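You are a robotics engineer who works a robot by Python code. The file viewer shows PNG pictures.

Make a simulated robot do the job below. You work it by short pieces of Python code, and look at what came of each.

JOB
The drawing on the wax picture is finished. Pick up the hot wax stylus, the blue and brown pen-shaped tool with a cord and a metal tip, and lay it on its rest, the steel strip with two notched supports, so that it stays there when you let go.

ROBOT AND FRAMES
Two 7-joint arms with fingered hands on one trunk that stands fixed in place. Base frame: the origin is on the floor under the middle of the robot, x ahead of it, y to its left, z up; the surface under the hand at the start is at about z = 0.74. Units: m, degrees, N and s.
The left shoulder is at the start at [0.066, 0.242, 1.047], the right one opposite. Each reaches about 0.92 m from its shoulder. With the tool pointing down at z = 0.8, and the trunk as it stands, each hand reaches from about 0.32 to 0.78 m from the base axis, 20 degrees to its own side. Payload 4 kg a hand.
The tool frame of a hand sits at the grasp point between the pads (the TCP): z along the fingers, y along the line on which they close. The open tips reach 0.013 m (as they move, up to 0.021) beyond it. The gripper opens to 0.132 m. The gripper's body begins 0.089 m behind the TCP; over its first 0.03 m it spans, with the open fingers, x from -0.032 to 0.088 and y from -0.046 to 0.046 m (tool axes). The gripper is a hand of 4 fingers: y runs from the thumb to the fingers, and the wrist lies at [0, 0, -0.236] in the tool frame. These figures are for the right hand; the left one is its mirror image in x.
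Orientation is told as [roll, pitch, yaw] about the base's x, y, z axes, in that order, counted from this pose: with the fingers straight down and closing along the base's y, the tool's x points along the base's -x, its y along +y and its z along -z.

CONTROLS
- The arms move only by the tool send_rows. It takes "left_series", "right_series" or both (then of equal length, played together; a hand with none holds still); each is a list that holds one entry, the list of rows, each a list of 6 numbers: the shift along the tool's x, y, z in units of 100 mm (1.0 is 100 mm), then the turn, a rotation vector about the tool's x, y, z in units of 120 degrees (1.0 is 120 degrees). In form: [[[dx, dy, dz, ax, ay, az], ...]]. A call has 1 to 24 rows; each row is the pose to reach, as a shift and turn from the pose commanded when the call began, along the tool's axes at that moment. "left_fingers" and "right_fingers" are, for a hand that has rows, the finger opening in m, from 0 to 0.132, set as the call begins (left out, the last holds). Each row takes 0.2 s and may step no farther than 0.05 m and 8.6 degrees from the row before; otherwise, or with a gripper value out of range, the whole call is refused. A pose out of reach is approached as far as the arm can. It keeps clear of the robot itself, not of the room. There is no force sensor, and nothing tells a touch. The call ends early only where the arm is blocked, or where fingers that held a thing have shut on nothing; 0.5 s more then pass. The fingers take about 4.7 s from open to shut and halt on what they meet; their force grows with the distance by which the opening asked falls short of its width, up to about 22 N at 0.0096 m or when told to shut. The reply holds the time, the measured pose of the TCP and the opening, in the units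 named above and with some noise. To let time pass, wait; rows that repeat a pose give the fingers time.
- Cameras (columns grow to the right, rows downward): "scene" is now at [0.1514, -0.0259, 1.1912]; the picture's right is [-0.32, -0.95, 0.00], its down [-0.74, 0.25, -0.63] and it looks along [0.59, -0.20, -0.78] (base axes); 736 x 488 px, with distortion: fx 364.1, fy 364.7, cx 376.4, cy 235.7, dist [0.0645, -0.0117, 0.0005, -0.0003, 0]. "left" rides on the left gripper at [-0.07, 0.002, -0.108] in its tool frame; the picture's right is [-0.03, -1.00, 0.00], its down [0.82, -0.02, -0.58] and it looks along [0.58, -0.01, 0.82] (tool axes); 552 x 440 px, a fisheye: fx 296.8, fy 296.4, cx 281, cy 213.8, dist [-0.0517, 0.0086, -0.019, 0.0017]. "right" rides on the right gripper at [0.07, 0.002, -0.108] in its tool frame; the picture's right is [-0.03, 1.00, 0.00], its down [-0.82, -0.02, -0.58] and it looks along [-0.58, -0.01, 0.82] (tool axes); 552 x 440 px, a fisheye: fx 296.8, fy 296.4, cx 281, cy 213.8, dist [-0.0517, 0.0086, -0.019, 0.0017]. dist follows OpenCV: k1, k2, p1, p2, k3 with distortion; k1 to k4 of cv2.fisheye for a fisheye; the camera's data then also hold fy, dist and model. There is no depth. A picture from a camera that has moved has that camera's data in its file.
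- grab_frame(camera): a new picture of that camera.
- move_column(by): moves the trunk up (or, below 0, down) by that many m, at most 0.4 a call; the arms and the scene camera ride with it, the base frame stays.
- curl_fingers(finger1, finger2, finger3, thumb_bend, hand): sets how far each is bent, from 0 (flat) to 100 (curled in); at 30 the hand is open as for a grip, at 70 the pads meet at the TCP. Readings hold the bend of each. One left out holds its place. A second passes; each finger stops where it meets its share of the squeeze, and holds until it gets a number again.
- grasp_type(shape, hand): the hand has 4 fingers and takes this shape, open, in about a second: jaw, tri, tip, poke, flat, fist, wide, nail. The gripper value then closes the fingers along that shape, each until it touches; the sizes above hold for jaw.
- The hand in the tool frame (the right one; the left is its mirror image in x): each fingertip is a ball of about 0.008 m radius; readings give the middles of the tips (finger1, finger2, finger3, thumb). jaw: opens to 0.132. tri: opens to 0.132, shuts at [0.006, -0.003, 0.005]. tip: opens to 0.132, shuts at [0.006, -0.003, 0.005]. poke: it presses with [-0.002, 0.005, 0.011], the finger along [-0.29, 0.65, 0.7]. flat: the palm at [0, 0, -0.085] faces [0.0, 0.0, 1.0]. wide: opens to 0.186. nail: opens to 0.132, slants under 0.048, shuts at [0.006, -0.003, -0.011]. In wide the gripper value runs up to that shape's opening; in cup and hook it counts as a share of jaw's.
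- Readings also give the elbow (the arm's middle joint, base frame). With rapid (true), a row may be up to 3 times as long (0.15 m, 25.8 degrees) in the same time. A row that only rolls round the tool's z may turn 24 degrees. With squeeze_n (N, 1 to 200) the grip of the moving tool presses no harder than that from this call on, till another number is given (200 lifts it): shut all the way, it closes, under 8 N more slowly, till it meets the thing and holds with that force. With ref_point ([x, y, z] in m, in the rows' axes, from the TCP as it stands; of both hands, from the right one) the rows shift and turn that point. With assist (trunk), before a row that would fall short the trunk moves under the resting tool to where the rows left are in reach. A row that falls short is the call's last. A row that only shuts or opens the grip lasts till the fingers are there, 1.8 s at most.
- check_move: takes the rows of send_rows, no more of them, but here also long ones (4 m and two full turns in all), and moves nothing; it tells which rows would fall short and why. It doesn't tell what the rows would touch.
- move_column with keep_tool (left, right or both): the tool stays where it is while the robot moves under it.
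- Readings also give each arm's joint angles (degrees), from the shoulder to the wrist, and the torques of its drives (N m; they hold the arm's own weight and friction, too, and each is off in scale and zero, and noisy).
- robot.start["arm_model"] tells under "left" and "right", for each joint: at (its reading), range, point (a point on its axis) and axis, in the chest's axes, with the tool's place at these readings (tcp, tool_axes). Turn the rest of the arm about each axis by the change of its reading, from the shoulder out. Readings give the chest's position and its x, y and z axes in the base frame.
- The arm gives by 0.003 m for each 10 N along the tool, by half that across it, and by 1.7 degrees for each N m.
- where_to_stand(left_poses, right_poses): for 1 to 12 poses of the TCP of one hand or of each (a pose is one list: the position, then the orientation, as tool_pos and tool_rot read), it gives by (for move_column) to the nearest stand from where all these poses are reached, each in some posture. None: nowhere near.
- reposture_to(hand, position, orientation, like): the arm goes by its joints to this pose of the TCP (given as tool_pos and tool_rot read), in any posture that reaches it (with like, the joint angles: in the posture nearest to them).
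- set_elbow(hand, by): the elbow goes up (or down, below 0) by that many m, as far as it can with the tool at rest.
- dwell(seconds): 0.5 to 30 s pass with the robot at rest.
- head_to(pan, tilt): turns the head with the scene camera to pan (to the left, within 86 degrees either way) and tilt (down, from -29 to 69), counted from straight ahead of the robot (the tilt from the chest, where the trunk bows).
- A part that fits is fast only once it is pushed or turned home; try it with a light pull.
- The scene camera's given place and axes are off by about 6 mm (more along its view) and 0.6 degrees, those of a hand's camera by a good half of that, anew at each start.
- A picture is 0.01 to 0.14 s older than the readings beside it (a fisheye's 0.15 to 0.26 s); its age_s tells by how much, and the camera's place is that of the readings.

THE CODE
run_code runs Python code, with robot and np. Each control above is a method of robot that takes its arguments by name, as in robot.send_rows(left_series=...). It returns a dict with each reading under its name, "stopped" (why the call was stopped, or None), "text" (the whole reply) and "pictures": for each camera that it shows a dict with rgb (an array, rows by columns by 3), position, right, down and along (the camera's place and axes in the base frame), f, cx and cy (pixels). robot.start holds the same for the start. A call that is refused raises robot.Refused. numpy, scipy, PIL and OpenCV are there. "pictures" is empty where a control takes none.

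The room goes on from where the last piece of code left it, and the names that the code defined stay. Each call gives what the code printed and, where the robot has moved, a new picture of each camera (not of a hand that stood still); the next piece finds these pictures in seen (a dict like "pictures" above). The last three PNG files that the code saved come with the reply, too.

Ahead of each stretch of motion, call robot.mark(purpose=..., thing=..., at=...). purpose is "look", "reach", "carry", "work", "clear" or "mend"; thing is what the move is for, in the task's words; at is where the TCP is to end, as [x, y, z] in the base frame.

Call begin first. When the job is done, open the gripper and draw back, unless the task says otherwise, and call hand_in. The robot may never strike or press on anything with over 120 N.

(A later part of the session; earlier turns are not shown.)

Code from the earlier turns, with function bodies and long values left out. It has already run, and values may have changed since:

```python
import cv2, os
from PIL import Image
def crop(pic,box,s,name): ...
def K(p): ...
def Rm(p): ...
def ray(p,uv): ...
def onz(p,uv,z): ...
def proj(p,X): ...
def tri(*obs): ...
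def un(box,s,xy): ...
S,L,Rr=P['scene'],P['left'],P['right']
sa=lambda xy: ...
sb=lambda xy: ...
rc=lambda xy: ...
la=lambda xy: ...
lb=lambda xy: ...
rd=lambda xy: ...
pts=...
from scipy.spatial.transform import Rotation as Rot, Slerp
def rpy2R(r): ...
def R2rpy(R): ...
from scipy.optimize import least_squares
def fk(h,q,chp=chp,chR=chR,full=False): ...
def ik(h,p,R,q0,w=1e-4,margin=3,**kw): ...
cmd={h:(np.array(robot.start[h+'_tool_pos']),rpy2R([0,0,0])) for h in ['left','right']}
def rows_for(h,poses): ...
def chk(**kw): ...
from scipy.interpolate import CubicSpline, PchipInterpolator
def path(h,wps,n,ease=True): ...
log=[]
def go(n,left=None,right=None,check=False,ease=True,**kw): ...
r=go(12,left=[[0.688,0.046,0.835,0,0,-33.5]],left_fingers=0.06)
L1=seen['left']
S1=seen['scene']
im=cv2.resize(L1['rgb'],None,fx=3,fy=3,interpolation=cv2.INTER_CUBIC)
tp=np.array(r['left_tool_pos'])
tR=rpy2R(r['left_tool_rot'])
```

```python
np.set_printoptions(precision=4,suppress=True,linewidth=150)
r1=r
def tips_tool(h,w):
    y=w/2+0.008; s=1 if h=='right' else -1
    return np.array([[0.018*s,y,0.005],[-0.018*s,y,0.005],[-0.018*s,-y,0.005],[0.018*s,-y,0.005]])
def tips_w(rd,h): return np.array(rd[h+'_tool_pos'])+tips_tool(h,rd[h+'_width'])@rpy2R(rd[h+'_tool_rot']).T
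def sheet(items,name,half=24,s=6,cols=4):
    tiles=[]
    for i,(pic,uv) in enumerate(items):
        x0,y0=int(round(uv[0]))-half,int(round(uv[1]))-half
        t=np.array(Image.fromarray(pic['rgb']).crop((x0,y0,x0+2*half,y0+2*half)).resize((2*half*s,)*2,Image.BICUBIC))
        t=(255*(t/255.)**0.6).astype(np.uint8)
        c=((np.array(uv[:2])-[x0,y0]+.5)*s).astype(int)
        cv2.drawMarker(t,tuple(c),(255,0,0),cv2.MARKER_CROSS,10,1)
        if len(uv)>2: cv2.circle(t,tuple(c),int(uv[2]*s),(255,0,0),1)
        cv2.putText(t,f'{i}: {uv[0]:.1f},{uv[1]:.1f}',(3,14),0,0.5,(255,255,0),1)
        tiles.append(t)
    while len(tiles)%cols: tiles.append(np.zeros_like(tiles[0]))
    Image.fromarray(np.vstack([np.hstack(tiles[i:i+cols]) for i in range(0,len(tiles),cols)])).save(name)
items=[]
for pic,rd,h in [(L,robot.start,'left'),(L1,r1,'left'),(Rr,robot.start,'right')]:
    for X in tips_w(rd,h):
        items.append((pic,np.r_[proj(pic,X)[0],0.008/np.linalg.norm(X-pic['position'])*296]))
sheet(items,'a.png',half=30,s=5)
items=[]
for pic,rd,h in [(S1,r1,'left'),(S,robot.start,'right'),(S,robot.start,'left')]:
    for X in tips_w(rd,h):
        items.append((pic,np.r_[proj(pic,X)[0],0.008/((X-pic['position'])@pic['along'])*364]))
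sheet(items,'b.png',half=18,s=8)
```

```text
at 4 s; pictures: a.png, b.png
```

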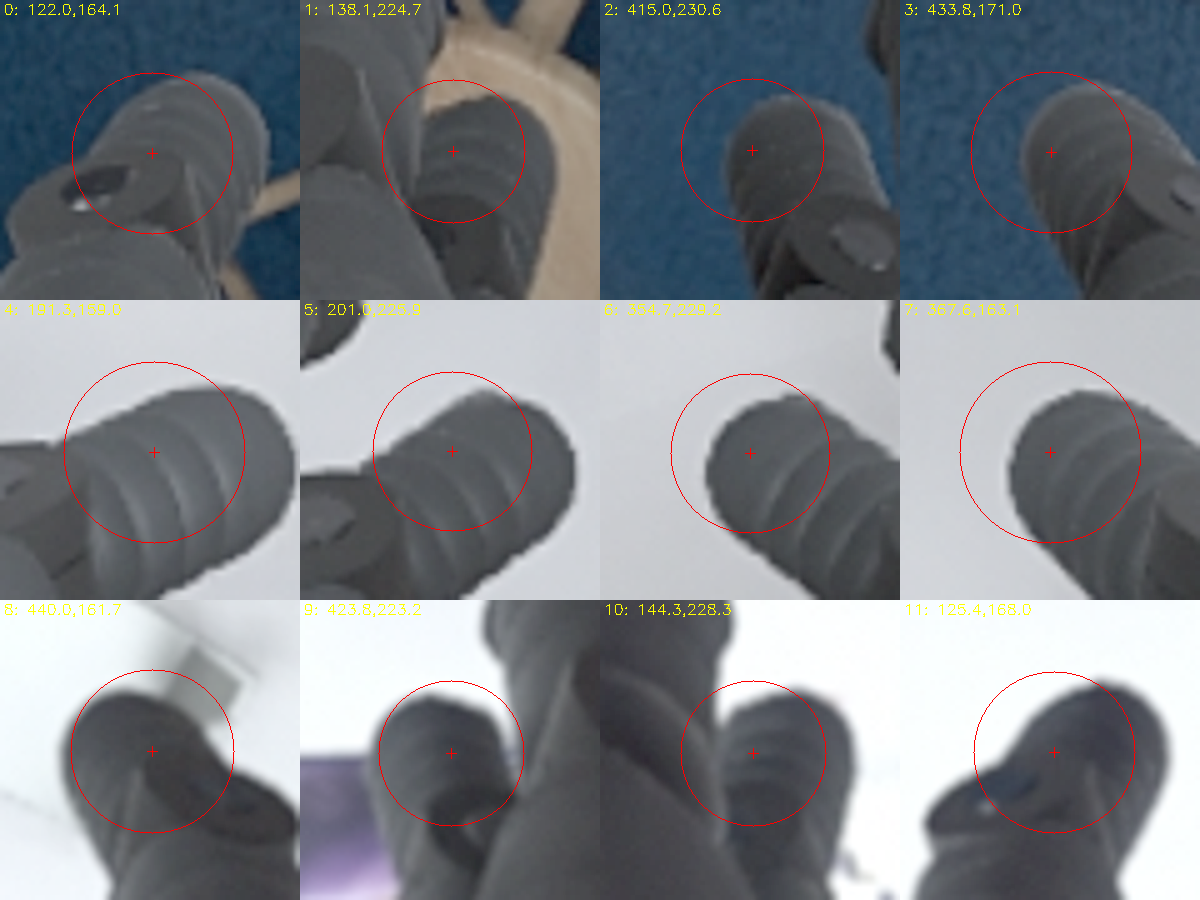

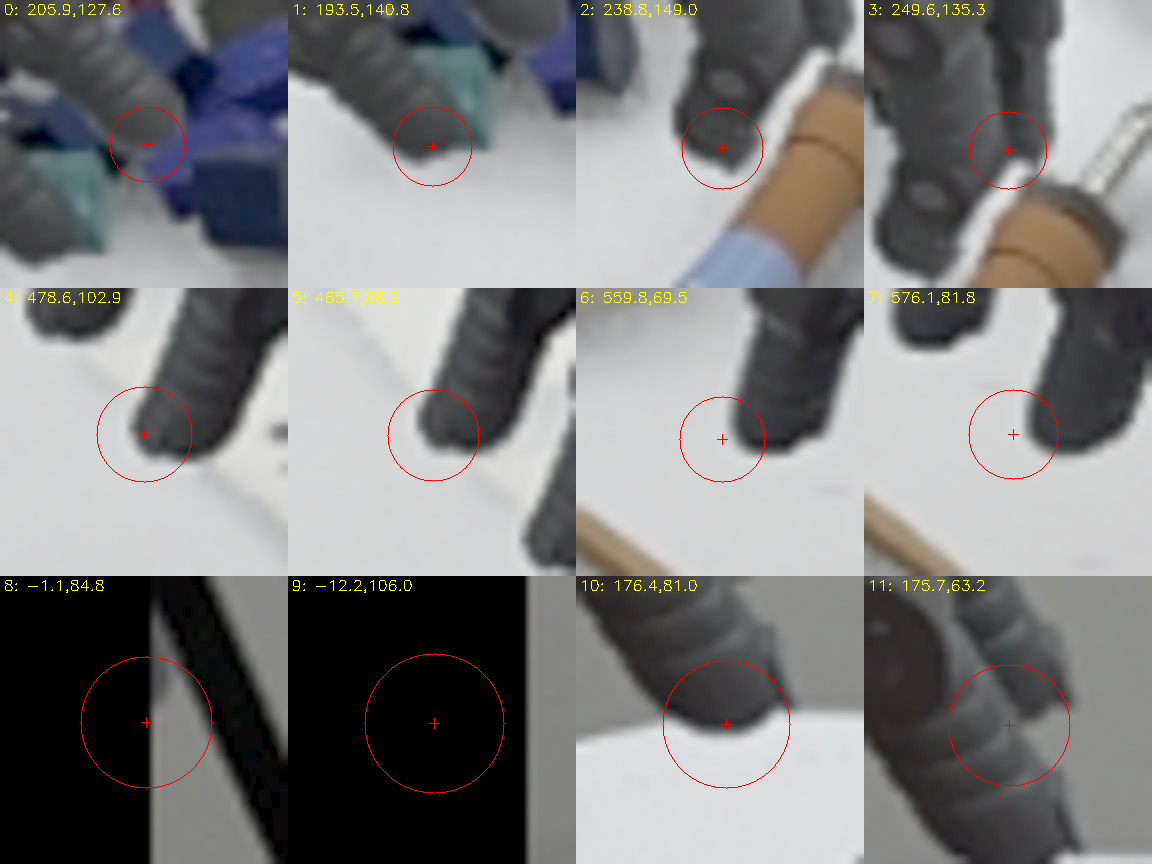

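```python
la1=lambda xy:(L1,un((230,0),5,xy)); lb1=lambda xy:(L1,un((502,75),10,xy))
camof={id(S):'s',id(S1):'s',id(L):'l',id(L1):'l',id(Rr):'r'}
known=[]
offs=[(7.5,1),(6.4,3.2),(8.6,3.2),(10.2,2.6),(10.2,4.8),(9.2,4),(7,4),(9.6,5.6),(-2,4),(-1.6,2.6),(5.8,1.4),(6.8,2.2)]
i=0
for pic,rd,h in [(L,robot.start,'left'),(L1,r1,'left'),(Rr,robot.start,'right')]:
    for X in tips_w(rd,h):
        known.append((pic,X,proj(pic,X)[0]+offs[i],np.array([2,3.]))); i+=1
offs={0:(3,-27),1:(0,-26),2:(-2,-18),3:(7,-25),4:(41,-19),5:(37,-28),6:(58,-29),7:(65,-26),10:(-1,-52),11:(6,-65)}
i=0
for pic,rd,h in [(S1,r1,'left'),(S,robot.start,'right'),(S,robot.start,'left')]:
    for X in tips_w(rd,h):
        if i in offs: known.append((pic,X,proj(pic,X)[0]+np.array(offs[i])/8,np.array([1.5,2.])))
        i+=1
pts.pop('pic corner',None); pts.pop('blue/grey',None); pts.pop('blue/brown',None)
pts['far-left corner'].append(lb1((210,150))); pts['near-left corner'].append(lb1((170,724)))
pts['supL near top'].append(lb1((466,836)))
pts['green'].append(la1((261,1003))); pts['red'].append(la1((265,935))); pts['tail'].append(la1((249,1247)))
pts['table corner'].append((L1,(227,328.5)))
pts['pic near right']=[(S,(421,138)),la((769,46)),(Rr,(338.5,224.5))]
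pts['pic near left']=[sb((27,114)),(L1,(492.5,28.5)),(L,(475,27))]
pts['pic far right']=[(S,(385.5,84.5)),(Rr,(326.5,316.5))]
def corr(pic,c):
    q=dict(pic); R=Rm(pic); q['position']=pic['position']+R@c[:3]; R2=R@Rot.from_rotvec(c[3:]).as_matrix()
    q['right'],q['down'],q['along']=R2.T; return q
def bundle(verbose=True):
    global CC,PT,PC
    names=list(pts); X0=np.array([tri(*pts[n])[0] for n in names])
    pics={}
    for n in names:
        for p,_ in pts[n]: pics[id(p)]=p
    for k in known: pics[id(k[0])]=k[0]
    ids=list(pics)
    pri={'s':np.r_[.005,.005,.009,[.01]*3],'l':np.r_[.003,.003,.005,[.006]*3],'r':np.r_[.003,.003,.005,[.006]*3]}
    pp=np.r_[[.0005]*3,[.0018]*3]
    def unpack(x):
        C=dict(zip('slr',x[:18].reshape(3,6))); E=dict(zip(ids,x[18:18+6*len(ids)].reshape(-1,6))); return C,E,x[18+6*len(ids):].reshape(-1,3)
    def f(x):
        C,E,X=unpack(x); res=[C[k]/pri[k] for k in 'slr']+[E[i]/pp for i in ids]
        Q={i:corr(pics[i],C[camof[i]]+E[i]) for i in ids}
        for p,Xk,uv,sg in known: res.append((proj(Q[id(p)],Xk)[0]-uv)/sg)
        for n,Xi in zip(names,X):
            for p,uv in pts[n]: res.append((proj(Q[id(p)],Xi)[0]-uv)/0.6)
        return np.concatenate(res)
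    s=least_squares(f,np.r_[np.zeros(18+6*len(ids)),X0.ravel()],x_scale=0.003,loss='soft_l1',f_scale=2)
    CC,PC,X=unpack(s.x); PT=dict(zip(names,X)); sd=np.sqrt(np.diag(np.linalg.inv(s.jac.T@s.jac))); SD=unpack(sd)[2]
    for k in CC: print(k,CC[k][:3]*1000,np.degrees(CC[k][3:]))
    for n,sdv in zip(names,SD):
        print(n,PT[n],(sdv*1000).round(1),[tuple((proj(corr(p,CC[camof[id(p)]]+PC[id(p)]),PT[n])[0]-uv).round(1).tolist()) for p,uv in pts[n]])
bundle()
def cal(p,k=None): return corr(p,CC[k or camof[id(p)]]+PC.get(id(p),0))
```

```text
s [-4.1371 -0.7879  8.5555] [-0.2854  0.0904 -0.359 ]
l [-4.4392 -1.2745 -0.0562] [ 0.1415 -0.0618 -0.1027]
r [-1.3633 -0.5473 -5.0696] [ 0.1115  0.0548 -0.1775]
far-left corner [ 0.6325 -0.168   0.7421] [0.9 1.  1.4] [(-0.2, 0.3), (-0.1, -0.1), (0.3, -0.1)]
near-left corner [ 0.5777 -0.1464  0.7424] [0.8 0.8 1.1] [(0.1, -0.4), (0.2, -0.4), (0.2, -0.5), (-0.1, 0.0)]
near-right [ 0.5145 -0.3029  0.7427] [1.  0.8 1.5] [(-0.2, -0.4), (-0.2, -0.0), (-0.1, -0.2)]
far-right [ 0.5689 -0.3248  0.744 ] [1.3 0.8 2. ] [(-0.2, -0.2), (-0.1, -0.1)]
supL far top [ 0.6217 -0.1902  0.7698] [1.2 1.3 1.7] [(-0.1, 0.1), (0.2, -0.0)]
supL near top [ 0.5698 -0.17    0.7698] [0.8 0.8 1.1] [(0.3, 0.9), (0.3, 0.3), (0.5, 0.4), (-0.1, -0.3)]
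supR far top [ 0.5827 -0.2888  0.7778] [1.  0.7 1.4] [(0.1, 0.5), (0.2, 0.0), (0.1, 0.2)]
supR near top [ 0.5303 -0.2677  0.7777] [0.9 0.8 1.3] [(0.2, 0.1), (-0.2, 0.1), (0.0, 0.2)]
green [0.6521 0.0734 0.763 ] [0.8 0.7 1.2] [(0.3, 0.0), (-0.1, -0.4), (-0.1, -0.1), (0.0, 0.2)]
red [0.6617 0.0668 0.7635] [0.8 0.6 1.2] [(0.4, 0.0), (-0.1, -0.4), (-0.2, -0.1), (-0.0, 0.2)]
tail [0.6052 0.1047 0.7527] [1.  0.7 1.2] [(-0.2, -0.2), (-0.2, 0.2), (0.1, -0.2)]
table corner [0.5086 0.2461 0.7382] [1.3 1.1 1.5] [(0.1, 0.0), (0.1, 0.2), (-0.3, 0.1)]
pic near right [ 0.6941 -0.2996  0.7416] [1.3 0.9 1.6] [(-0.4, 0.1), (0.1, 0.2), (-0.2, 0.0)]
pic near left [ 0.6953 -0.1519  0.7409] [0.9 1.1 1.5] [(0.1, -0.4), (-0.3, 0.0), (-0.0, 0.4)]
pic far right [ 0.8953 -0.2981  0.744 ] [4.2 1.3 3.2] [(0.1, 0.2), (0.0, 0.1)]
at 4 s; pictures: none, as the robot has not moved
```

```python
Lc=cal(L1)
edges={'flange':((186,112),(419,124)),'brown front':((194,190),(404,198)),'flare end':((211,288),(379,292)),'waist f':((218,305),(371,308)),'waist r':((211,510),(359,514)),'blue f':((215,525),(355,528)),
'b600':((205,600),(357,603)),'b700':((195,700),(356,703)),'b800':((190,800),(352,803)),'b900':((190,900),(343,903)),'b1000':((195,1000),(328,1003)),'blue r':((210,1115),(300,1118)),'tail':((228,1240),(270,1242))}
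mid={}
for k,(a,b) in edges.items():
    A=onz(Lc,la1(a)[1],0.7525);B=onz(Lc,la1(b)[1],0.7525); mid[k]=((A+B)/2,np.linalg.norm(A-B)/2)
T0=mid['tail'][0]; ax=mid['brown front'][0]-T0; ax/=np.linalg.norm(ax); print(T0,ax,np.degrees(np.arctan2(ax[1],ax[0])))
for k,(m,rad) in mid.items(): print(k,m,'s',round((m-T0)@ax,4),'lat',round(np.cross(ax,m-T0)[2],4),'r',round(rad,4))
for k in ['red','green']: print(k,(PT[k]-T0)@ax,np.cross(ax,PT[k]-T0)[2])
Sc=cal(S)
nrm=np.cross(ax,[0,0,1])
def onplane(p,uv,X0,n):
    o,d=ray(p,uv); return o+d*((X0-o)@n)/(d@n)
for n,xy in dict(tip=(738,330),shaft=(706,368),bb=(570,560),bg=(396,790),tail=(331,876)).items():
    X=onz(Sc,sa(xy)[1],0.754); Y=onplane(Sc,sa(xy)[1],T0,nrm); print(n,X,(X-T0)@ax,Y,(Y-T0)@ax)
A=(PT['supL far top']+PT['supL near top'])/2; B=(PT['supR far top']+PT['supR near top'])/2
u=(PT['near-right']+PT['far-right']-PT['near-left corner']-PT['far-left corner']); u[2]=0; print(np.linalg.norm(u)/2); u/=np.linalg.norm(u)
print(A,B,np.linalg.norm((B-A)[:2]),u,np.degrees(np.arctan2(u[1],u[0])))
v=np.cross([0,0,1],u)
for nm,C,obs in [('A',A,[la((449,274)),la((428,316)),la((328,368)),la((309,400)),la((322,520)),la((303,560)),la((358,232))]),('B',B,[la((791,665)),la((775,705)),la((690,737)),la((672,750)),la((680,885)),la((662,922)),la((677,592)),rc((556,270)),rc((530,325)),rc((445,388)),rc((420,432)),rc((400,562)),rc((378,610))])]:
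    for p,uv in obs:
        X=onplane(cal(p),uv,C,u); print(nm,round((X-C)@v,4),round(X[2],4))
```

```text
[0.6061 0.1043 0.7525] [ 0.8289 -0.5594  0.    ] -34.0155162695329
flange [0.755  0.0038 0.7525] s 0.1796 lat 0.0 r 0.0143
brown front [0.7463 0.0097 0.7525] s 0.1691 lat 0.0 r 0.013
flare end [0.7353 0.017  0.7525] s 0.1559 lat -0.0001 r 0.0105
waist f [0.7334 0.0182 0.7525] s 0.1536 lat -0.0001 r 0.0096
waist r [0.71   0.0339 0.7525] s 0.1255 lat -0.0002 r 0.0096
blue f [0.7083 0.035  0.7525] s 0.1234 lat -0.0002 r 0.0091
b600 [0.6995 0.041  0.7525] s 0.1128 lat -0.0002 r 0.0101
b700 [0.6875 0.0492 0.7525] s 0.0982 lat -0.0001 r 0.011
b800 [0.6747 0.0578 0.7525] s 0.0829 lat -0.0001 r 0.0115
b900 [0.6612 0.0668 0.7525] s 0.0666 lat -0.0002 r 0.0112
b1000 [0.6467 0.0767 0.7525] s 0.0491 lat -0.0002 r 0.0102
blue r [0.6285 0.0891 0.7525] s 0.027 lat -0.0 r 0.0073
tail [0.6061 0.1043 0.7525] s 0.0 lat 0.0 r 0.0036
red 0.06702589223442092 8.437489109065777e-05
green 0.05536065217961766 0.00013037763763071308
tip [ 0.8083 -0.0318  0.754 ] 0.2437116449194464 [ 0.8077 -0.0318  0.7544] 0.2431984892530874
shaft [ 0.7911 -0.0189  0.754 ] 0.22223217440924056 [ 0.7887 -0.0189  0.7557] 0.22021116781252617
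bb [0.7102 0.0326 0.754 ] 0.12631405451161806 [0.712  0.0328 0.7525] 0.12776726365144342
bg [0.6297 0.0865 0.754 ] 0.029475244873552114 [0.6317 0.087  0.7521] 0.03090020931002676
tail [0.6032 0.1041 0.754 ] -0.0023148374814094593 [0.6055 0.1047 0.7518] -0.0008115380173514876
0.16894016087563338
[ 0.5958 -0.1801  0.7698] [ 0.5565 -0.2782  0.7778] 0.10569546532160165 [-0.3754 -0.9269  0.    ] -112.04680004109237
A 0.0279 0.769
A 0.0194 0.7689
A 0.0034 0.7528
A -0.0032 0.7523
A -0.0204 0.7687
A -0.0278 0.7693
A 0.0284 0.7442
B 0.0281 0.7772
B 0.0195 0.7779
B 0.0047 0.7628
B 0.0005 0.7603
B -0.02 0.7776
B -0.0277 0.7781
B 0.0282 0.7433
B -0.0283 0.7773
B -0.0196 0.7779
B -0.0032 0.7613
B 0.0048 0.7606
B 0.0205 0.7763
B 0.0281 0.7775
at 4 s; pictures: none, as the robot has not moved
```

```python
robot.mark(purpose='reach',thing='hot wax stylus',at=[0.689,0.048,0.756])
r2=go(7,left=[[0.6886,0.0475,0.7545,0,-0.5,-34.1]],left_fingers=0.042)
```

```text
stopped None t 5.4
left tool_pos [0.6883, 0.0458, 0.7561]
left tool_rot [-0.2, -0.7, -34.3]
left width 0.0412
left bend [58.0, 58.0, 58.0, 57.0]
left fingertips [[-0.0181, 0.0281, 0.005], [0.0177, 0.0278, 0.0045], [0.0184, -0.0282, 0.0045], [-0.0171, -0.029, 0.0052]]
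left joint angles [96.8, 4.8, -92.9, 46.2, -90.3, 84.5, -82.8]
left joint torques [21.42, 0.57, 4.65, 0.45, -0.08, 0.02, 0.05]
chest [0.048, 0.0001, 1.0481]
at 5 s; pictures: scene, left
```

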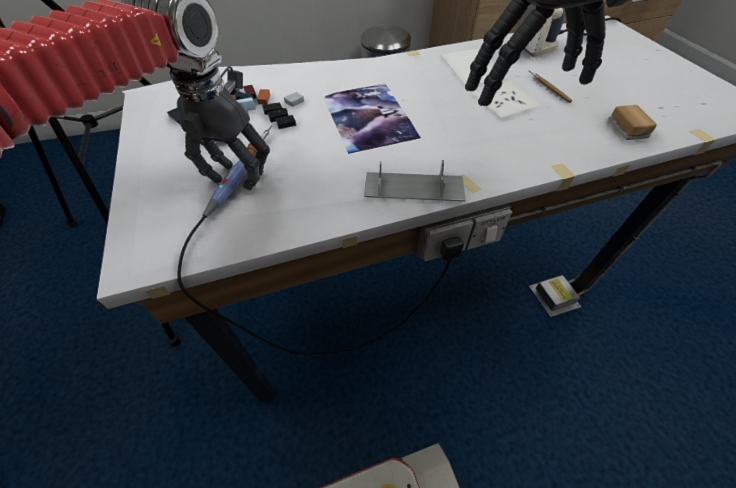

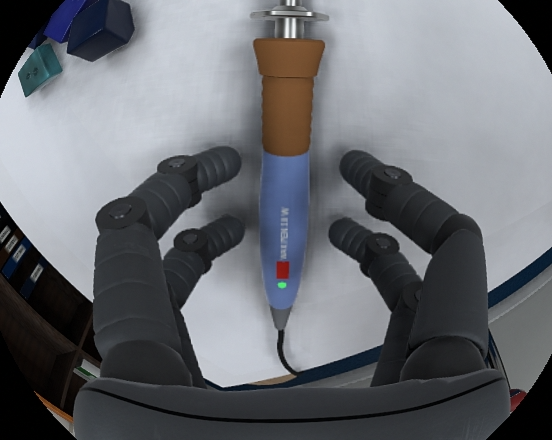

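```python
L2=seen['left']; camof[id(L2)]='l'
def blob(pic,kind,box):
    a=pic['rgb'][box[1]:box[3],box[0]:box[2]].astype(float)
    w=(a[...,1]-np.maximum(a[...,0],a[...,2])>15) if kind=='g' else (a[...,0]-np.maximum(a[...,1],a[...,2])>35)
    ys,xs=np.nonzero(w); return (xs.mean()+box[0],ys.mean()+box[1])
g=blob(L2,'g',(260,250,310,300)); rd_=blob(L2,'r',(260,250,310,300)); print(g,rd_)
pts['green'].append((L2,g)); pts['red'].append((L2,rd_))
pts['flangeL']=[la1((186,112)),(L2,(250.5,15))]; pts['flangeR']=[la1((419,124)),(L2,(329,17.5))]
bundle()
if abs(PT['red'][2]-0.7635)<0.0025:
    r3=go(6,left=[[0.6894,0.0487,0.7545,0,-0.5,-34.1]],left_fingers=0.0,squeeze_n=12)
```

```text
(np.float64(281.69565217391306), np.float64(284.5)) (np.float64(282.3939393939394), np.float64(269.7878787878788))
s [-3.9275 -0.8481  8.2981] [-0.3156  0.0738 -0.3699]
l [-3.7668 -0.6422 -0.4771] [ 0.2349 -0.1903 -0.1762]
r [-1.2621 -0.5491 -4.8969] [ 0.118  -0.0058 -0.1979]
far-left corner [ 0.6328 -0.1681  0.7414] [0.9 1.  1.3] [(-0.2, 0.3), (-0.0, -0.1), (0.3, -0.1)]
near-left corner [ 0.578  -0.1465  0.7415] [0.8 0.8 1.1] [(0.1, -0.4), (0.2, -0.5), (0.1, -0.5), (-0.1, 0.1)]
near-right [ 0.5147 -0.303   0.7418] [1.  0.8 1.5] [(-0.3, -0.3), (-0.1, 0.0), (-0.2, -0.2)]
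far-right [ 0.5691 -0.325   0.7434] [1.3 0.8 2. ] [(-0.2, -0.2), (-0.1, -0.2)]
supL far top [ 0.622  -0.1903  0.7691] [1.2 1.3 1.6] [(-0.1, 0.1), (0.2, -0.0)]
supL near top [ 0.5701 -0.17    0.769 ] [0.8 0.8 1.1] [(0.3, 0.9), (0.3, 0.2), (0.4, 0.4), (-0.0, -0.2)]
supR far top [ 0.5829 -0.2889  0.7771] [0.9 0.7 1.3] [(0.1, 0.5), (0.3, 0.0), (0.1, 0.2)]
supR near top [ 0.5306 -0.2678  0.777 ] [0.9 0.8 1.3] [(0.2, 0.1), (-0.2, 0.1), (0.0, 0.2)]
green [0.6525 0.0737 0.7619] [0.8 0.6 1. ] [(0.4, 0.1), (-0.3, -0.4), (-0.1, -0.1), (-0.1, -0.2), (0.1, 0.3)]
red [0.6622 0.0671 0.7626] [0.8 0.6 1. ] [(0.5, 0.1), (-0.2, -0.3), (-0.1, -0.1), (-0.2, -0.0), (0.1, 0.2)]
tail [0.6055 0.1051 0.752 ] [0.9 0.7 1.2] [(-0.2, -0.3), (-0.2, 0.2), (0.1, -0.2)]
table corner [0.5088 0.2469 0.7374] [1.3 1.1 1.5] [(0.1, 0.1), (0.2, 0.1), (-0.3, 0.1)]
pic near right [ 0.6945 -0.2998  0.7408] [1.3 0.9 1.6] [(-0.4, 0.1), (0.1, 0.1), (-0.1, 0.0)]
pic near left [ 0.6957 -0.1521  0.7404] [0.8 1.1 1.5] [(0.2, -0.5), (-0.4, 0.1), (0.0, 0.4)]
pic far right [ 0.8965 -0.2983  0.7429] [4.2 1.3 3.1] [(0.0, 0.1), (0.0, 0.1)]
flangeL [0.764  0.0157 0.7485] [1.2 0.7 9.6] [(-0.1, 0.1), (0.0, -0.0)]
flangeR [ 0.7476 -0.0084  0.7495] [0.7 1.3 8.2] [(-0.0, -0.0), (0.0, 0.0)]
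stopped None t 8.0
left tool_pos [0.6899, 0.0483, 0.7563]
left tool_rot [-0.2, -0.7, -34.2]
left width 0.0154
left bend [66.0, 65.0, 65.0, 65.0]
left fingertips [[-0.0186, 0.0154, 0.0049], [0.0184, 0.0161, 0.0055], [0.0181, -0.0176, 0.0043], [-0.0177, -0.0148, 0.0044]]
left joint angles [96.8, 4.7, -92.9, 45.4, -90.2, 84.5, -83.4]
left joint torques [21.6, -0.19, 4.62, 0.39, 0.02, 0.03, -0.12]
chest [0.048, 0.0003, 1.0481]
at 8 s; pictures: scene, left
```

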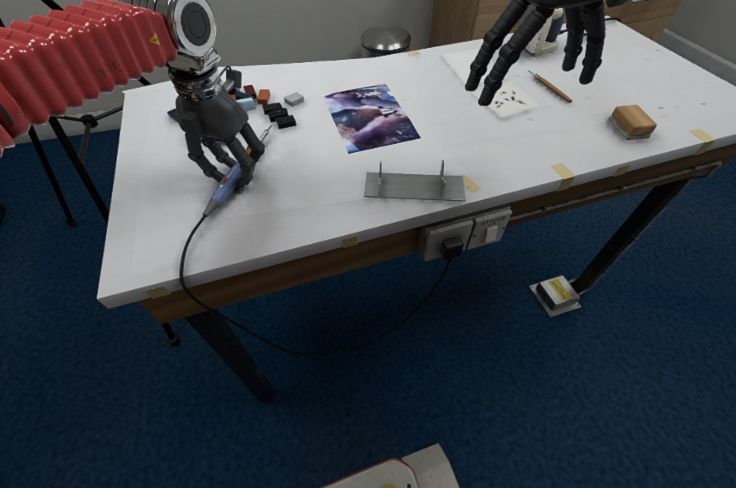

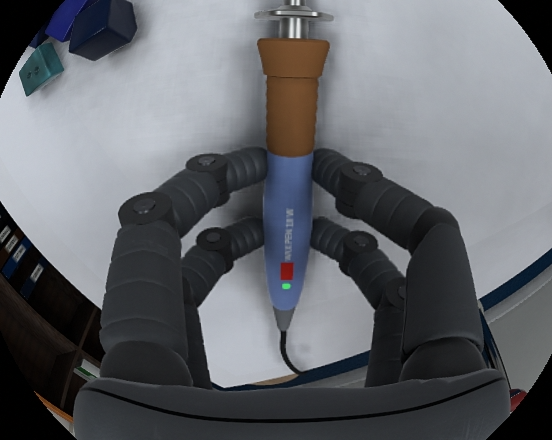

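```python
L3=seen['left']; S3=seen['scene']; camof[id(L3)]='l'; camof[id(S3)]='s'
crop(L3,(180,0,400,350),3.5,'a.png')
crop(S3,(170,100,300,230),8,'b.png')
def marks(Lp,Sp,rd,sbox):
    tp=np.array(rd['left_tool_pos']);tR=rpy2R(rd['left_tool_rot'])
    for k in 'gr':
        a=blob(Lp,k,(255,240,320,310)); b=blob(Sp,k,sbox)
        X,e=tri((cal(Lp,'l'),a),(cal(Sp,'s'),b)); print(k,np.array(a),np.array(b),X,np.array(e),'tool',tR.T@(X-tp))
marks(L3,S3,r3,(210,170,235,195))
print(blob(S,'r',(210,170,235,195)),blob(S,'g',(210,170,235,195)))
for roll in [10,13,16,20]:
    print(roll)
    chk(left=[[0.685,0.046,0.80,0,-0.5,-34],[0.63,-0.1,0.83,roll/2,-2,-75],[0.575,-0.232,0.815,roll,-4.5,-112],[0.575,-0.232,0.768,roll,-4.5,-112]],right=[[0.52,-0.45,0.93,0,0,20],[0.50,-0.53,0.93,0,0,45]]+[[0.50,-0.53,0.93,0,0,45]]*2)
```

```text
g [285.6957 285.5   ] [220.5 185.5] [0.6544 0.074  0.7621] [0.0005 0.0005] tool [ 0.0437  0.0013 -0.0063]
r [286.45  270.845] [224.  180.5] [0.664  0.0676 0.7627] [0.0005 0.0005] tool [ 0.0321  0.0014 -0.0068]
(np.float64(224.21428571428572), np.float64(181.21428571428572)) (np.float64(221.0), np.float64(186.0))
10
left hand would fall short: row 3, 4 (row 3: the arm would meet the robot's body; short by 0.004 m and 1.0 degrees; the last pose is in reach with the trunk moved by -0.1 m; with assist the robot looks for a place from which the rows are in reach)
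left fingertips at the last pose, as now bent (base frame): [[0.583, -0.255, 0.769], [0.597, -0.222, 0.767], [0.567, -0.21, 0.761], [0.555, -0.244, 0.764]]
right fingertips at the last pose, as now bent (base frame): [[0.434, -0.491, 0.926], [0.46, -0.465, 0.926], [0.564, -0.57, 0.926], [0.539, -0.595, 0.926]]
13
every row is in reach
left fingertips at the last pose, as now bent (base frame): [[0.583, -0.255, 0.77], [0.597, -0.222, 0.768], [0.567, -0.21, 0.76], [0.555, -0.244, 0.763]]
right fingertips at the last pose, as now bent (base frame): [[0.434, -0.491, 0.926], [0.46, -0.465, 0.926], [0.564, -0.57, 0.926], [0.539, -0.595, 0.926]]
16
every row is in reach
left fingertips at the last pose, as now bent (base frame): [[0.583, -0.255, 0.771], [0.597, -0.222, 0.768], [0.567, -0.211, 0.759], [0.556, -0.245, 0.763]]
right fingertips at the last pose, as now bent (base frame): [[0.434, -0.491, 0.926], [0.46, -0.465, 0.926], [0.564, -0.57, 0.926], [0.539, -0.595, 0.926]]
20
every row is in reach
left fingertips at the last pose, as now bent (base frame): [[0.583, -0.255, 0.772], [0.597, -0.222, 0.77], [0.568, -0.211, 0.758], [0.556, -0.245, 0.762]]
right fingertips at the last pose, as now bent (base frame): [[0.434, -0.491, 0.926], [0.46, -0.465, 0.926], [0.564, -0.57, 0.926], [0.539, -0.595, 0.926]]
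at 8 s; pictures: scene, a.png, b.png
```

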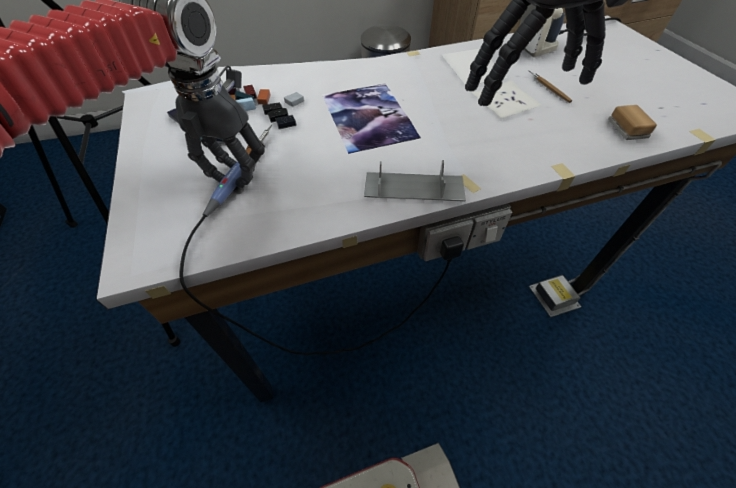

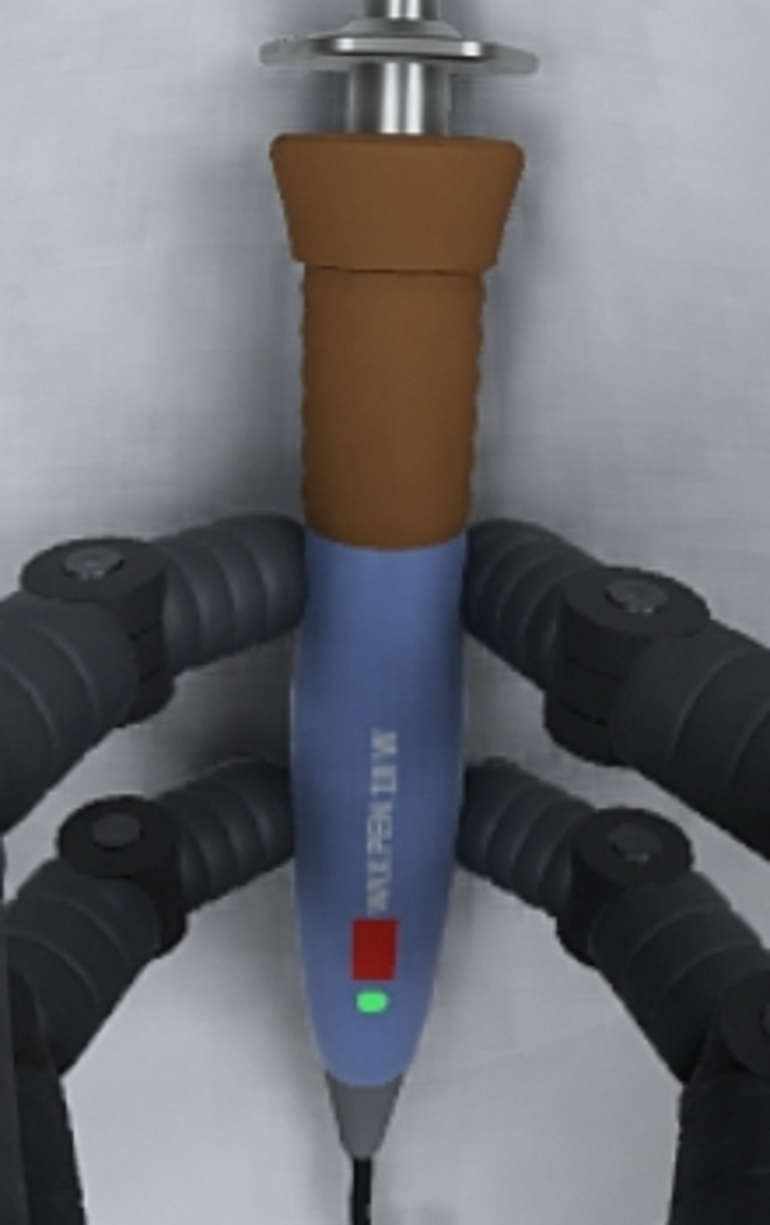

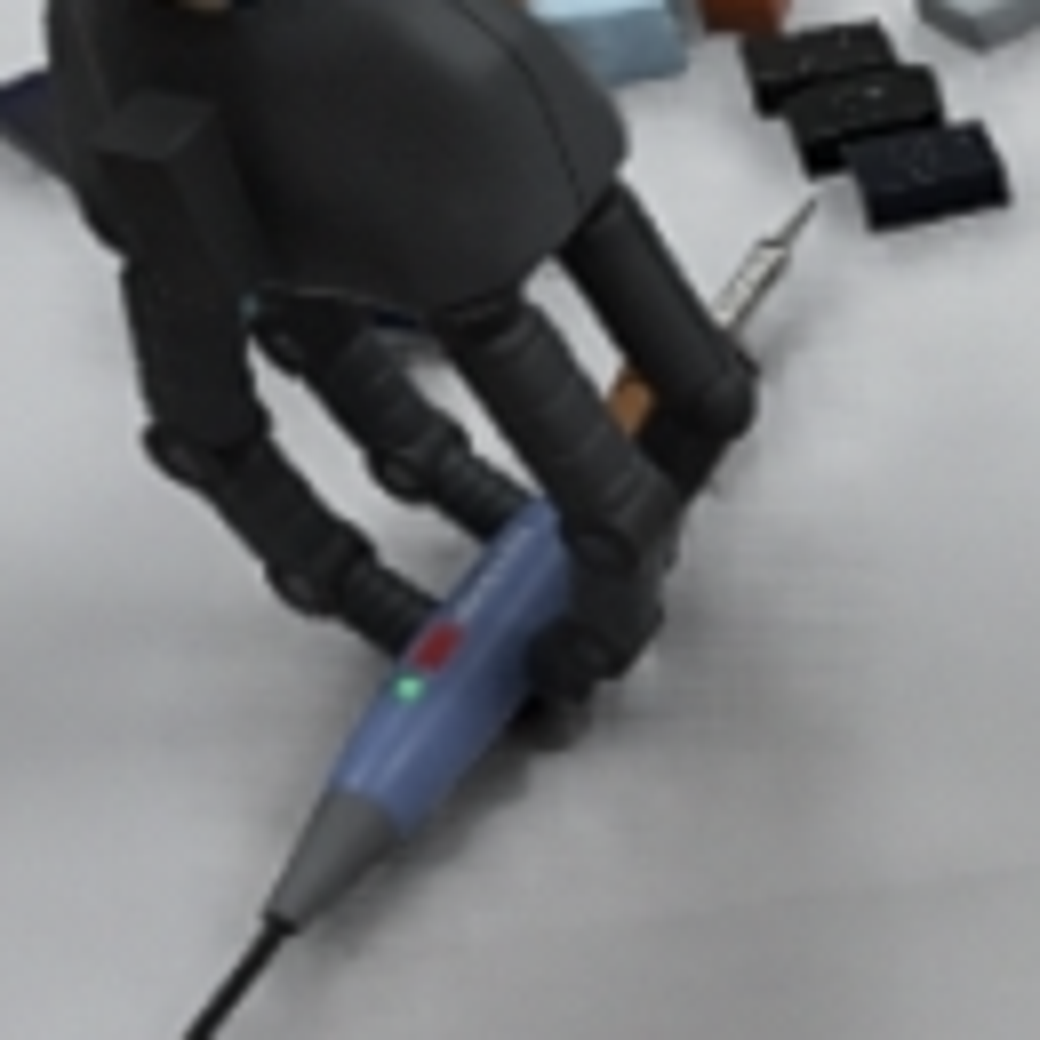

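```python
lw=[[0.688,0.049,0.785,0,-1.5,-34.1],[0.672,0.025,0.815,1,-3,-40]]; rw=[[0.53,-0.49,0.93,0,0,45]]
c=go(10,left=lw,right=rw,check=True)
if 'every row' in c['text']:
    robot.mark(purpose='carry',thing='hot wax stylus',at=[0.575,-0.232,0.771])
    r4=go(10,left=lw,right=rw)
```

```text
every row is in reach
left fingertips at the last pose, as now bent (base frame): [[0.695, 0.025, 0.813], [0.669, 0.049, 0.812], [0.647, 0.023, 0.811], [0.676, 0.002, 0.813]]
right fingertips at the last pose, as now bent (base frame): [[0.464, -0.451, 0.926], [0.49, -0.425, 0.926], [0.594, -0.53, 0.926], [0.569, -0.555, 0.926]]
stopped None t 11.1
left tool_pos [0.6732, 0.0257, 0.8182]
left tool_rot [0.9, -3.0, -39.8]
left width 0.016
left bend [66.0, 65.0, 65.0, 65.0]
left fingertips [[-0.0186, 0.0154, 0.0049], [0.0184, 0.0161, 0.0055], [0.0179, -0.0166, 0.0046], [-0.0177, -0.0148, 0.0044]]
left joint angles [101.8, 7.1, -91.2, 55.8, -89.5, 87.2, -81.2]
left joint torques [20.63, 0.47, 6.17, 0.59, 0.03, -0.06, -0.03]
right tool_pos [0.5295, -0.492, 0.9304]
right tool_rot [0.3, 0.0, 45.0]
right width 0.132
right bend [30.0, 30.0, 30.0, 30.0]
right fingertips [[0.0174, 0.0741, 0.0046], [-0.018, 0.0736, 0.004], [-0.0188, -0.0735, 0.0055], [0.0177, -0.0739, 0.0044]]
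right joint angles [100.2, 67.6, -69.6, 86.0, -91.2, 110.3, 63.3]
right joint torques [21.39, -0.02, 9.91, 0.34, 0.06, 0.16, -0.13]
chest [0.0479, 0.0004, 1.0485]
at 11 s; pictures: scene, right, left
```

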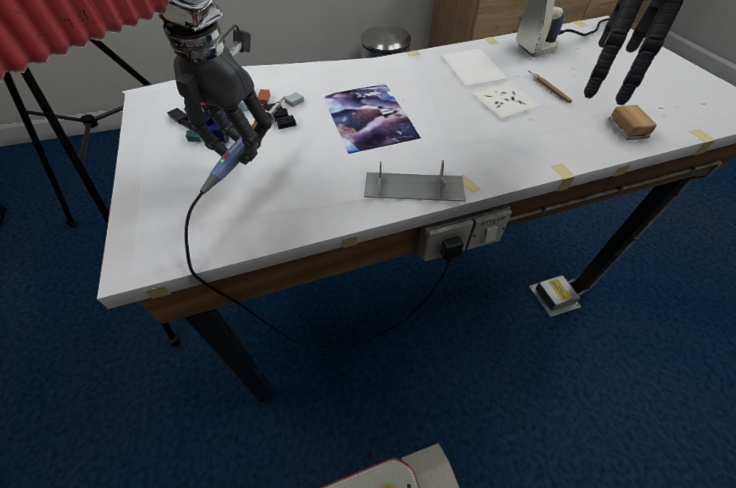

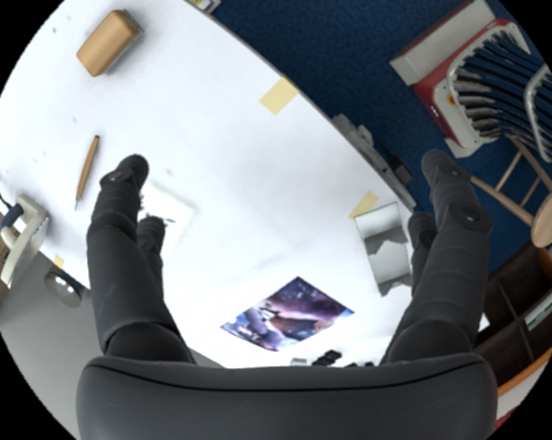

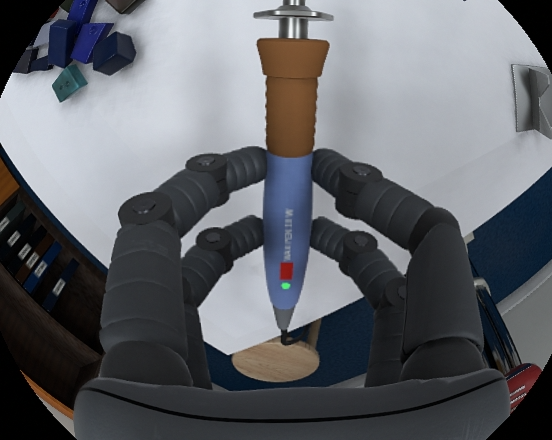

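```python
L4=seen['left']; S4=seen['scene']; R4=seen['right']; camof.update({id(L4):'l',id(S4):'s',id(R4):'r'})
marks(L4,S4,r4,(212,148,236,170))
crop(L4,(230,0,350,350),4,'a.png')
crop(R4,(345,190,425,305),9,'b.png')
crop(S4,(180,95,300,205),8,'c.png')
# re-measure profile with updated calibration
Lc=cal(L1); mid={}
for k,(a,b) in edges.items():
    A_=onz(Lc,la1(a)[1],0.7518);B_=onz(Lc,la1(b)[1],0.7518); mid[k]=((A_+B_)/2,np.linalg.norm(A_-B_)/2)
T0=mid['tail'][0]; ax=mid['brown front'][0]-T0; ax/=np.linalg.norm(ax)
prof=sorted([((m-T0)@ax,rad) for m,rad in mid.values()]); print(np.array(prof).T, (PT['red']-T0)@ax)
```

```text
g [285.22 285.24] [221.875 160.125] [0.6386 0.0546 0.8227] [0.0003 0.0003] tool [ 0.0448  0.0002 -0.0069]
r [285.8835 270.7136] [226.1875 155.1875] [0.6472 0.0475 0.8235] [0.0003 0.0003] tool [ 0.0336  0.0002 -0.0071]
[[0.     0.0271 0.0492 0.0667 0.083  0.0984 0.1131 0.1237 0.1258 0.1541 0.1564 0.1696 0.1802]
 [0.0036 0.0073 0.0102 0.0113 0.0115 0.0111 0.0102 0.0092 0.0097 0.0096 0.0105 0.013  0.0144]] 0.06718547120036686
at 11 s; pictures: a.png, b.png, c.png
```

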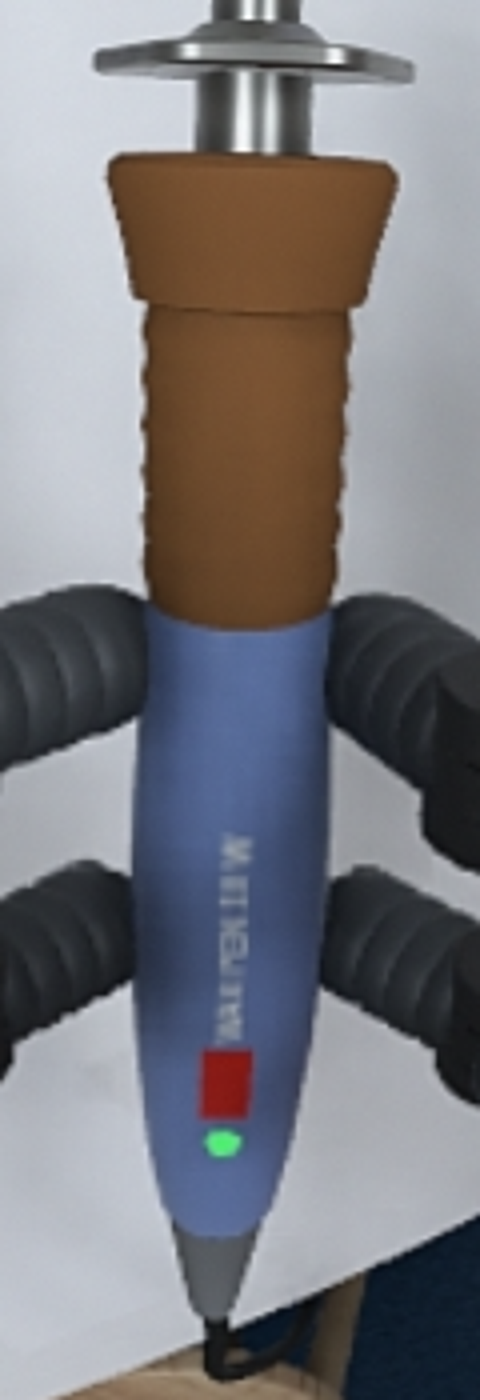

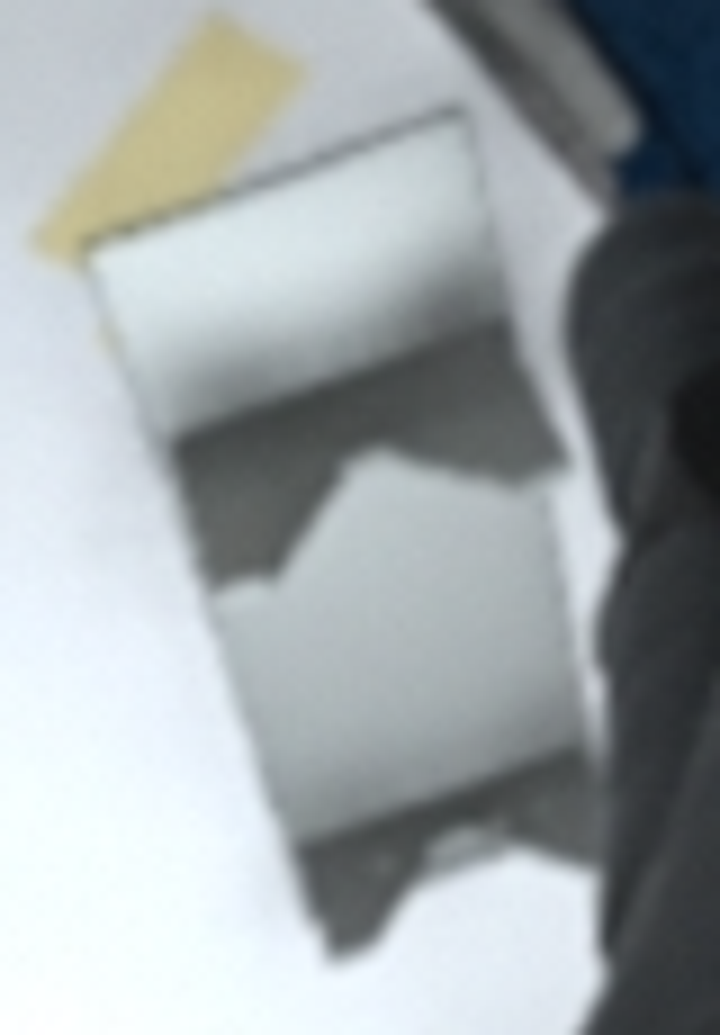

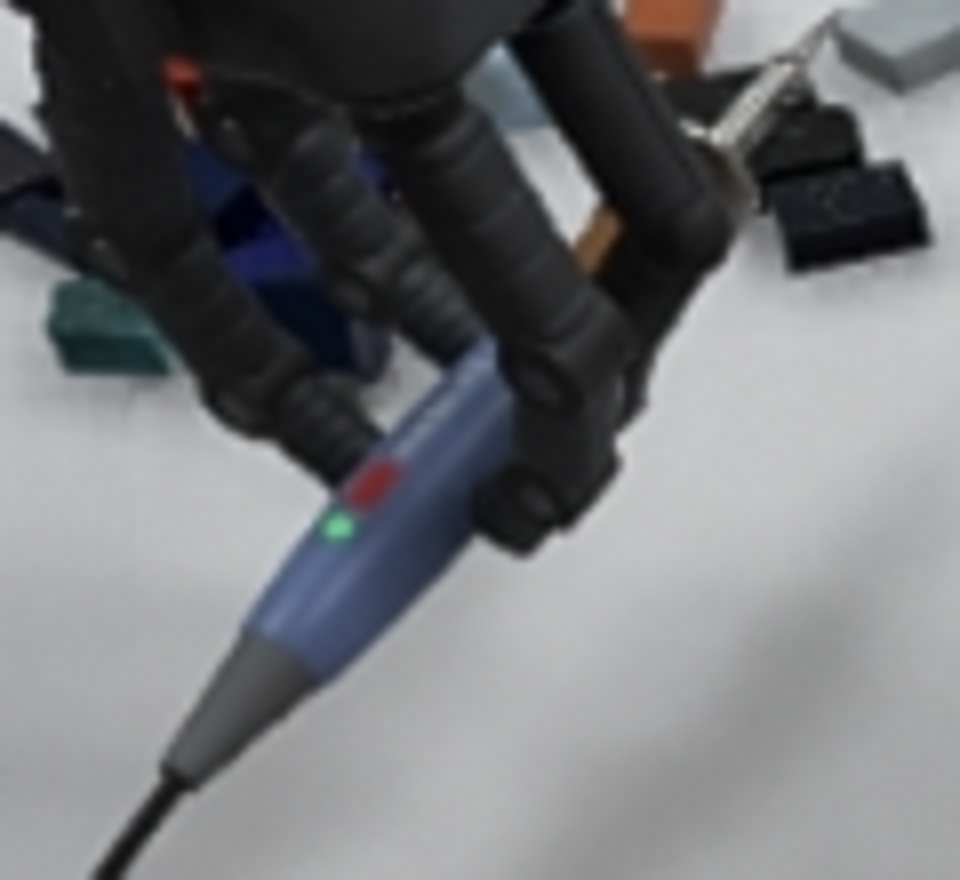

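```python
r4b=lambda xy:(R4,un((345,190),9,xy)); l4=lambda xy:(L4,un((230,0),4,xy)); s4=lambda xy:(S4,un((180,95),8,xy))
pts['near-right'].append(r4b((465,108))); pts['far-right'].append(r4b((83,246)))
pts['supR far top'].append(r4b((214,598))); pts['supR near top'].append(r4b((574,470))); pts['supL far top'].append(r4b((333,972)))
pts['pic near right'].append((R4,(299,276)));pts['pic near left'].append((R4,(355,312)))
bundle()
tp=np.array(r4['left_tool_pos']);tR=rpy2R(r4['left_tool_rot'])
def bywidth(p,a,b,rad):
    o,d1=ray(p,a);_,d2=ray(p,b); m=(d1+d2);m/=np.linalg.norm(m); return o+m*rad/(np.linalg.norm(d1-d2)/2)
for k,a,b in [('flange',(93,60),(415,71)),('brown front',(108,166),(399,175)),('blue f',(146,610),(331,615))]:
    print(k,tR.T@(bywidth(cal(L4),l4(a)[1],l4(b)[1],mid[k][1])-tp))
X,e=tri((cal(L4),l4((214,1316))[1]),(cal(S4),s4((180,776))[1])); print('tail',tR.T@(X-tp),e)
X=onplane(cal(S4),s4((834,18))[1],tp,tR[:,1]); print('tip',tR.T@(X-tp))
A=(PT['supL far top']+PT['supL near top'])/2; B=(PT['supR far top']+PT['supR near top'])/2; print(A,B)
def target(sf=0.148,roll=16,s0=0.100,yz=(0.0003,0.004),tilt=0.0):
    Ls=np.linalg.norm((B-A)[:2]); pr=np.array(prof)
    a=A+[0,0,-0.020+np.interp(sf-Ls,*pr.T)*2**.5]; b=B+[0,0,-0.020+0.0096*2**.5]
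    d=(b-a)/np.linalg.norm(b-a); rp=[roll,-np.degrees(np.arcsin(d[2]))+tilt,np.degrees(np.arctan2(d[1],d[0]))]
    R=rpy2R(rp); return np.r_[b-d*(sf-s0)-R@np.r_[0,yz],rp]
T=target(); print(T)
H=T+[0,0,0.026,0,0,0]
lw=[[0.625,-0.11,0.83,8,-4,-80],[T[0]+0.004,T[1]+0.011,0.82,15.5,T[4],T[5]+2],H]
c=go(20,left=lw,check=True)
for p,R in path('left',lw,20): print(p,'tip',p+R@[-0.144,0,0.004],'flange',(p+R@[-0.08,0,0.004])[2]-0.0144)
```

```text
s [-4.1284 -0.9629  8.3459] [-0.3342  0.0821 -0.3501]
l [-3.7292 -0.653  -0.4265] [ 0.2293 -0.2031 -0.1764]
r [-1.2298 -0.4027 -4.9922] [ 0.1401 -0.0226 -0.2214]
far-left corner [ 0.6328 -0.1681  0.7413] [0.8 1.  1.3] [(-0.2, 0.3), (-0.1, -0.1), (0.3, -0.1)]
near-left corner [ 0.578  -0.1464  0.7414] [0.8 0.7 1.1] [(0.1, -0.4), (0.1, -0.5), (0.2, -0.5), (-0.1, 0.1)]
near-right [ 0.5146 -0.3032  0.7412] [0.8 0.8 1.3] [(-0.2, -0.2), (-0.2, -0.1), (-0.3, -0.3), (0.1, 0.3)]
far-right [ 0.5698 -0.3254  0.7413] [0.9 0.8 1.6] [(-0.4, 0.3), (-0.7, -0.2), (0.2, 0.6)]
supL far top [ 0.6221 -0.1896  0.77  ] [0.9 0.9 1.3] [(-0.4, -0.3), (0.3, -0.0), (0.1, -0.5)]
supL near top [ 0.57  -0.17   0.769] [0.8 0.8 1. ] [(0.3, 0.9), (0.3, 0.2), (0.5, 0.4), (-0.0, -0.2)]
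supR far top [ 0.5828 -0.2888  0.7771] [0.8 0.7 1.2] [(0.1, 0.4), (0.3, 0.1), (0.2, 0.1), (-0.1, -0.0)]
supR near top [ 0.5307 -0.2677  0.7771] [0.8 0.7 1.2] [(0.1, -0.1), (-0.1, 0.1), (0.2, 0.5), (0.2, -0.6)]
green [0.6525 0.0737 0.7619] [0.8 0.6 1. ] [(0.4, 0.2), (-0.3, -0.3), (-0.1, -0.1), (-0.1, -0.2), (0.1, 0.3)]
red [0.6621 0.0671 0.7625] [0.8 0.6 1. ] [(0.5, 0.1), (-0.2, -0.3), (-0.1, -0.0), (-0.2, -0.0), (0.1, 0.2)]
tail [0.6055 0.1051 0.752 ] [0.9 0.7 1.2] [(-0.2, -0.3), (-0.2, 0.2), (0.1, -0.2)]
table corner [0.5088 0.2469 0.7374] [1.3 1.1 1.5] [(0.1, 0.1), (0.2, 0.1), (-0.3, 0.1)]
pic near right [ 0.6941 -0.2996  0.741 ] [1.1 0.8 1.4] [(-0.4, 0.0), (0.2, 0.3), (0.1, -0.1), (-0.4, -0.0)]
pic near left [ 0.6956 -0.1522  0.7399] [0.8 0.9 1.3] [(0.4, -0.4), (-0.4, 0.1), (-0.0, 0.5), (-0.2, 0.3)]
pic far right [ 0.8965 -0.2983  0.7427] [4.1 1.2 3.1] [(0.0, 0.1), (0.0, 0.1)]
flangeL [0.764  0.0157 0.7485] [1.2 0.7 9.6] [(-0.0, 0.1), (0.0, -0.0)]
flangeR [ 0.7475 -0.0084  0.7495] [0.7 1.3 8.2] [(-0.0, -0.0), (0.0, 0.0)]
flange [-0.0794  0.0012  0.0042]
brown front [-0.0686  0.001   0.0033]
blue f [-0.024   0.001   0.0013]
tail [ 0.1014 -0.001   0.003 ] [np.float64(0.000989608895125364), np.float64(0.0009896088951252514)]
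tip [-0.1377  0.      0.0017]
[ 0.5961 -0.1798  0.7695] [ 0.5568 -0.2783  0.7771]
[   0.5733   -0.233     0.7708   16.       -4.3759 -111.7382]
every row is in reach
left fingertips at the last pose, as now bent (base frame): [[0.581, -0.256, 0.8], [0.595, -0.223, 0.797], [0.566, -0.212, 0.788], [0.554, -0.246, 0.791]]
[0.6708 0.0211 0.8159] tip [ 0.7792 -0.0737  0.8195] flange 0.8017062618214065
[0.6688 0.0147 0.8172] tip [ 0.7738 -0.0839  0.821 ] flange 0.8031580441347016
[0.666  0.0058 0.819 ] tip [ 0.7662 -0.0977  0.823 ] flange 0.8050451446521605
[ 0.6624 -0.0054  0.821 ] tip [ 0.7562 -0.1147  0.8253] flange 0.8072272624705722
[ 0.658  -0.0187  0.8232] tip [ 0.7439 -0.1343  0.8277] flange 0.8095382050391329
[ 0.6528 -0.0339  0.8253] tip [ 0.7293 -0.1559  0.8301] flange 0.8117996770608118
[ 0.647  -0.0506  0.8271] tip [ 0.7127 -0.1787  0.8323] flange 0.8138363901387432
[ 0.6405 -0.0685  0.8286] tip [ 0.6944 -0.202   0.8341] flange 0.8154911250726372
[ 0.6336 -0.0873  0.8296] tip [ 0.6747 -0.2253  0.8354] flange 0.8166383646866227
[ 0.6263 -0.1066  0.83  ] tip [ 0.6542 -0.2478  0.836 ] flange 0.8171952306739543
[ 0.6184 -0.1264  0.8299] tip [ 0.6325 -0.2697  0.8361] flange 0.8172022675925231
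[ 0.6097 -0.1471  0.8293] tip [ 0.6093 -0.291   0.8358] flange 0.8167474169277454
[ 0.6009 -0.167   0.8282] tip [ 0.5868 -0.3102  0.8349] flange 0.8157801498947417
[ 0.593  -0.1849  0.8266] tip [ 0.5669 -0.3264  0.8335] flange 0.8143145838984146
[ 0.5863 -0.2001  0.8246] tip [ 0.5507 -0.3395  0.8317] flange 0.8124393253160673
[ 0.5812 -0.2122  0.8225] tip [ 0.5387 -0.3496  0.8296] flange 0.8103107503916889
[ 0.5777 -0.2211  0.8203] tip [ 0.5306 -0.357   0.8274] flange 0.8081342572834169
[ 0.5755 -0.2271  0.8132] tip [ 0.5256 -0.362   0.8203] flange 0.8010639120435151
[ 0.5741 -0.2308  0.8029] tip [ 0.5227 -0.3652  0.8101] flange 0.7908167824005816
[ 0.5733 -0.233   0.7968] tip [ 0.5211 -0.3671  0.8039] flange 0.7846535318280102
at 11 s; pictures: scene
```

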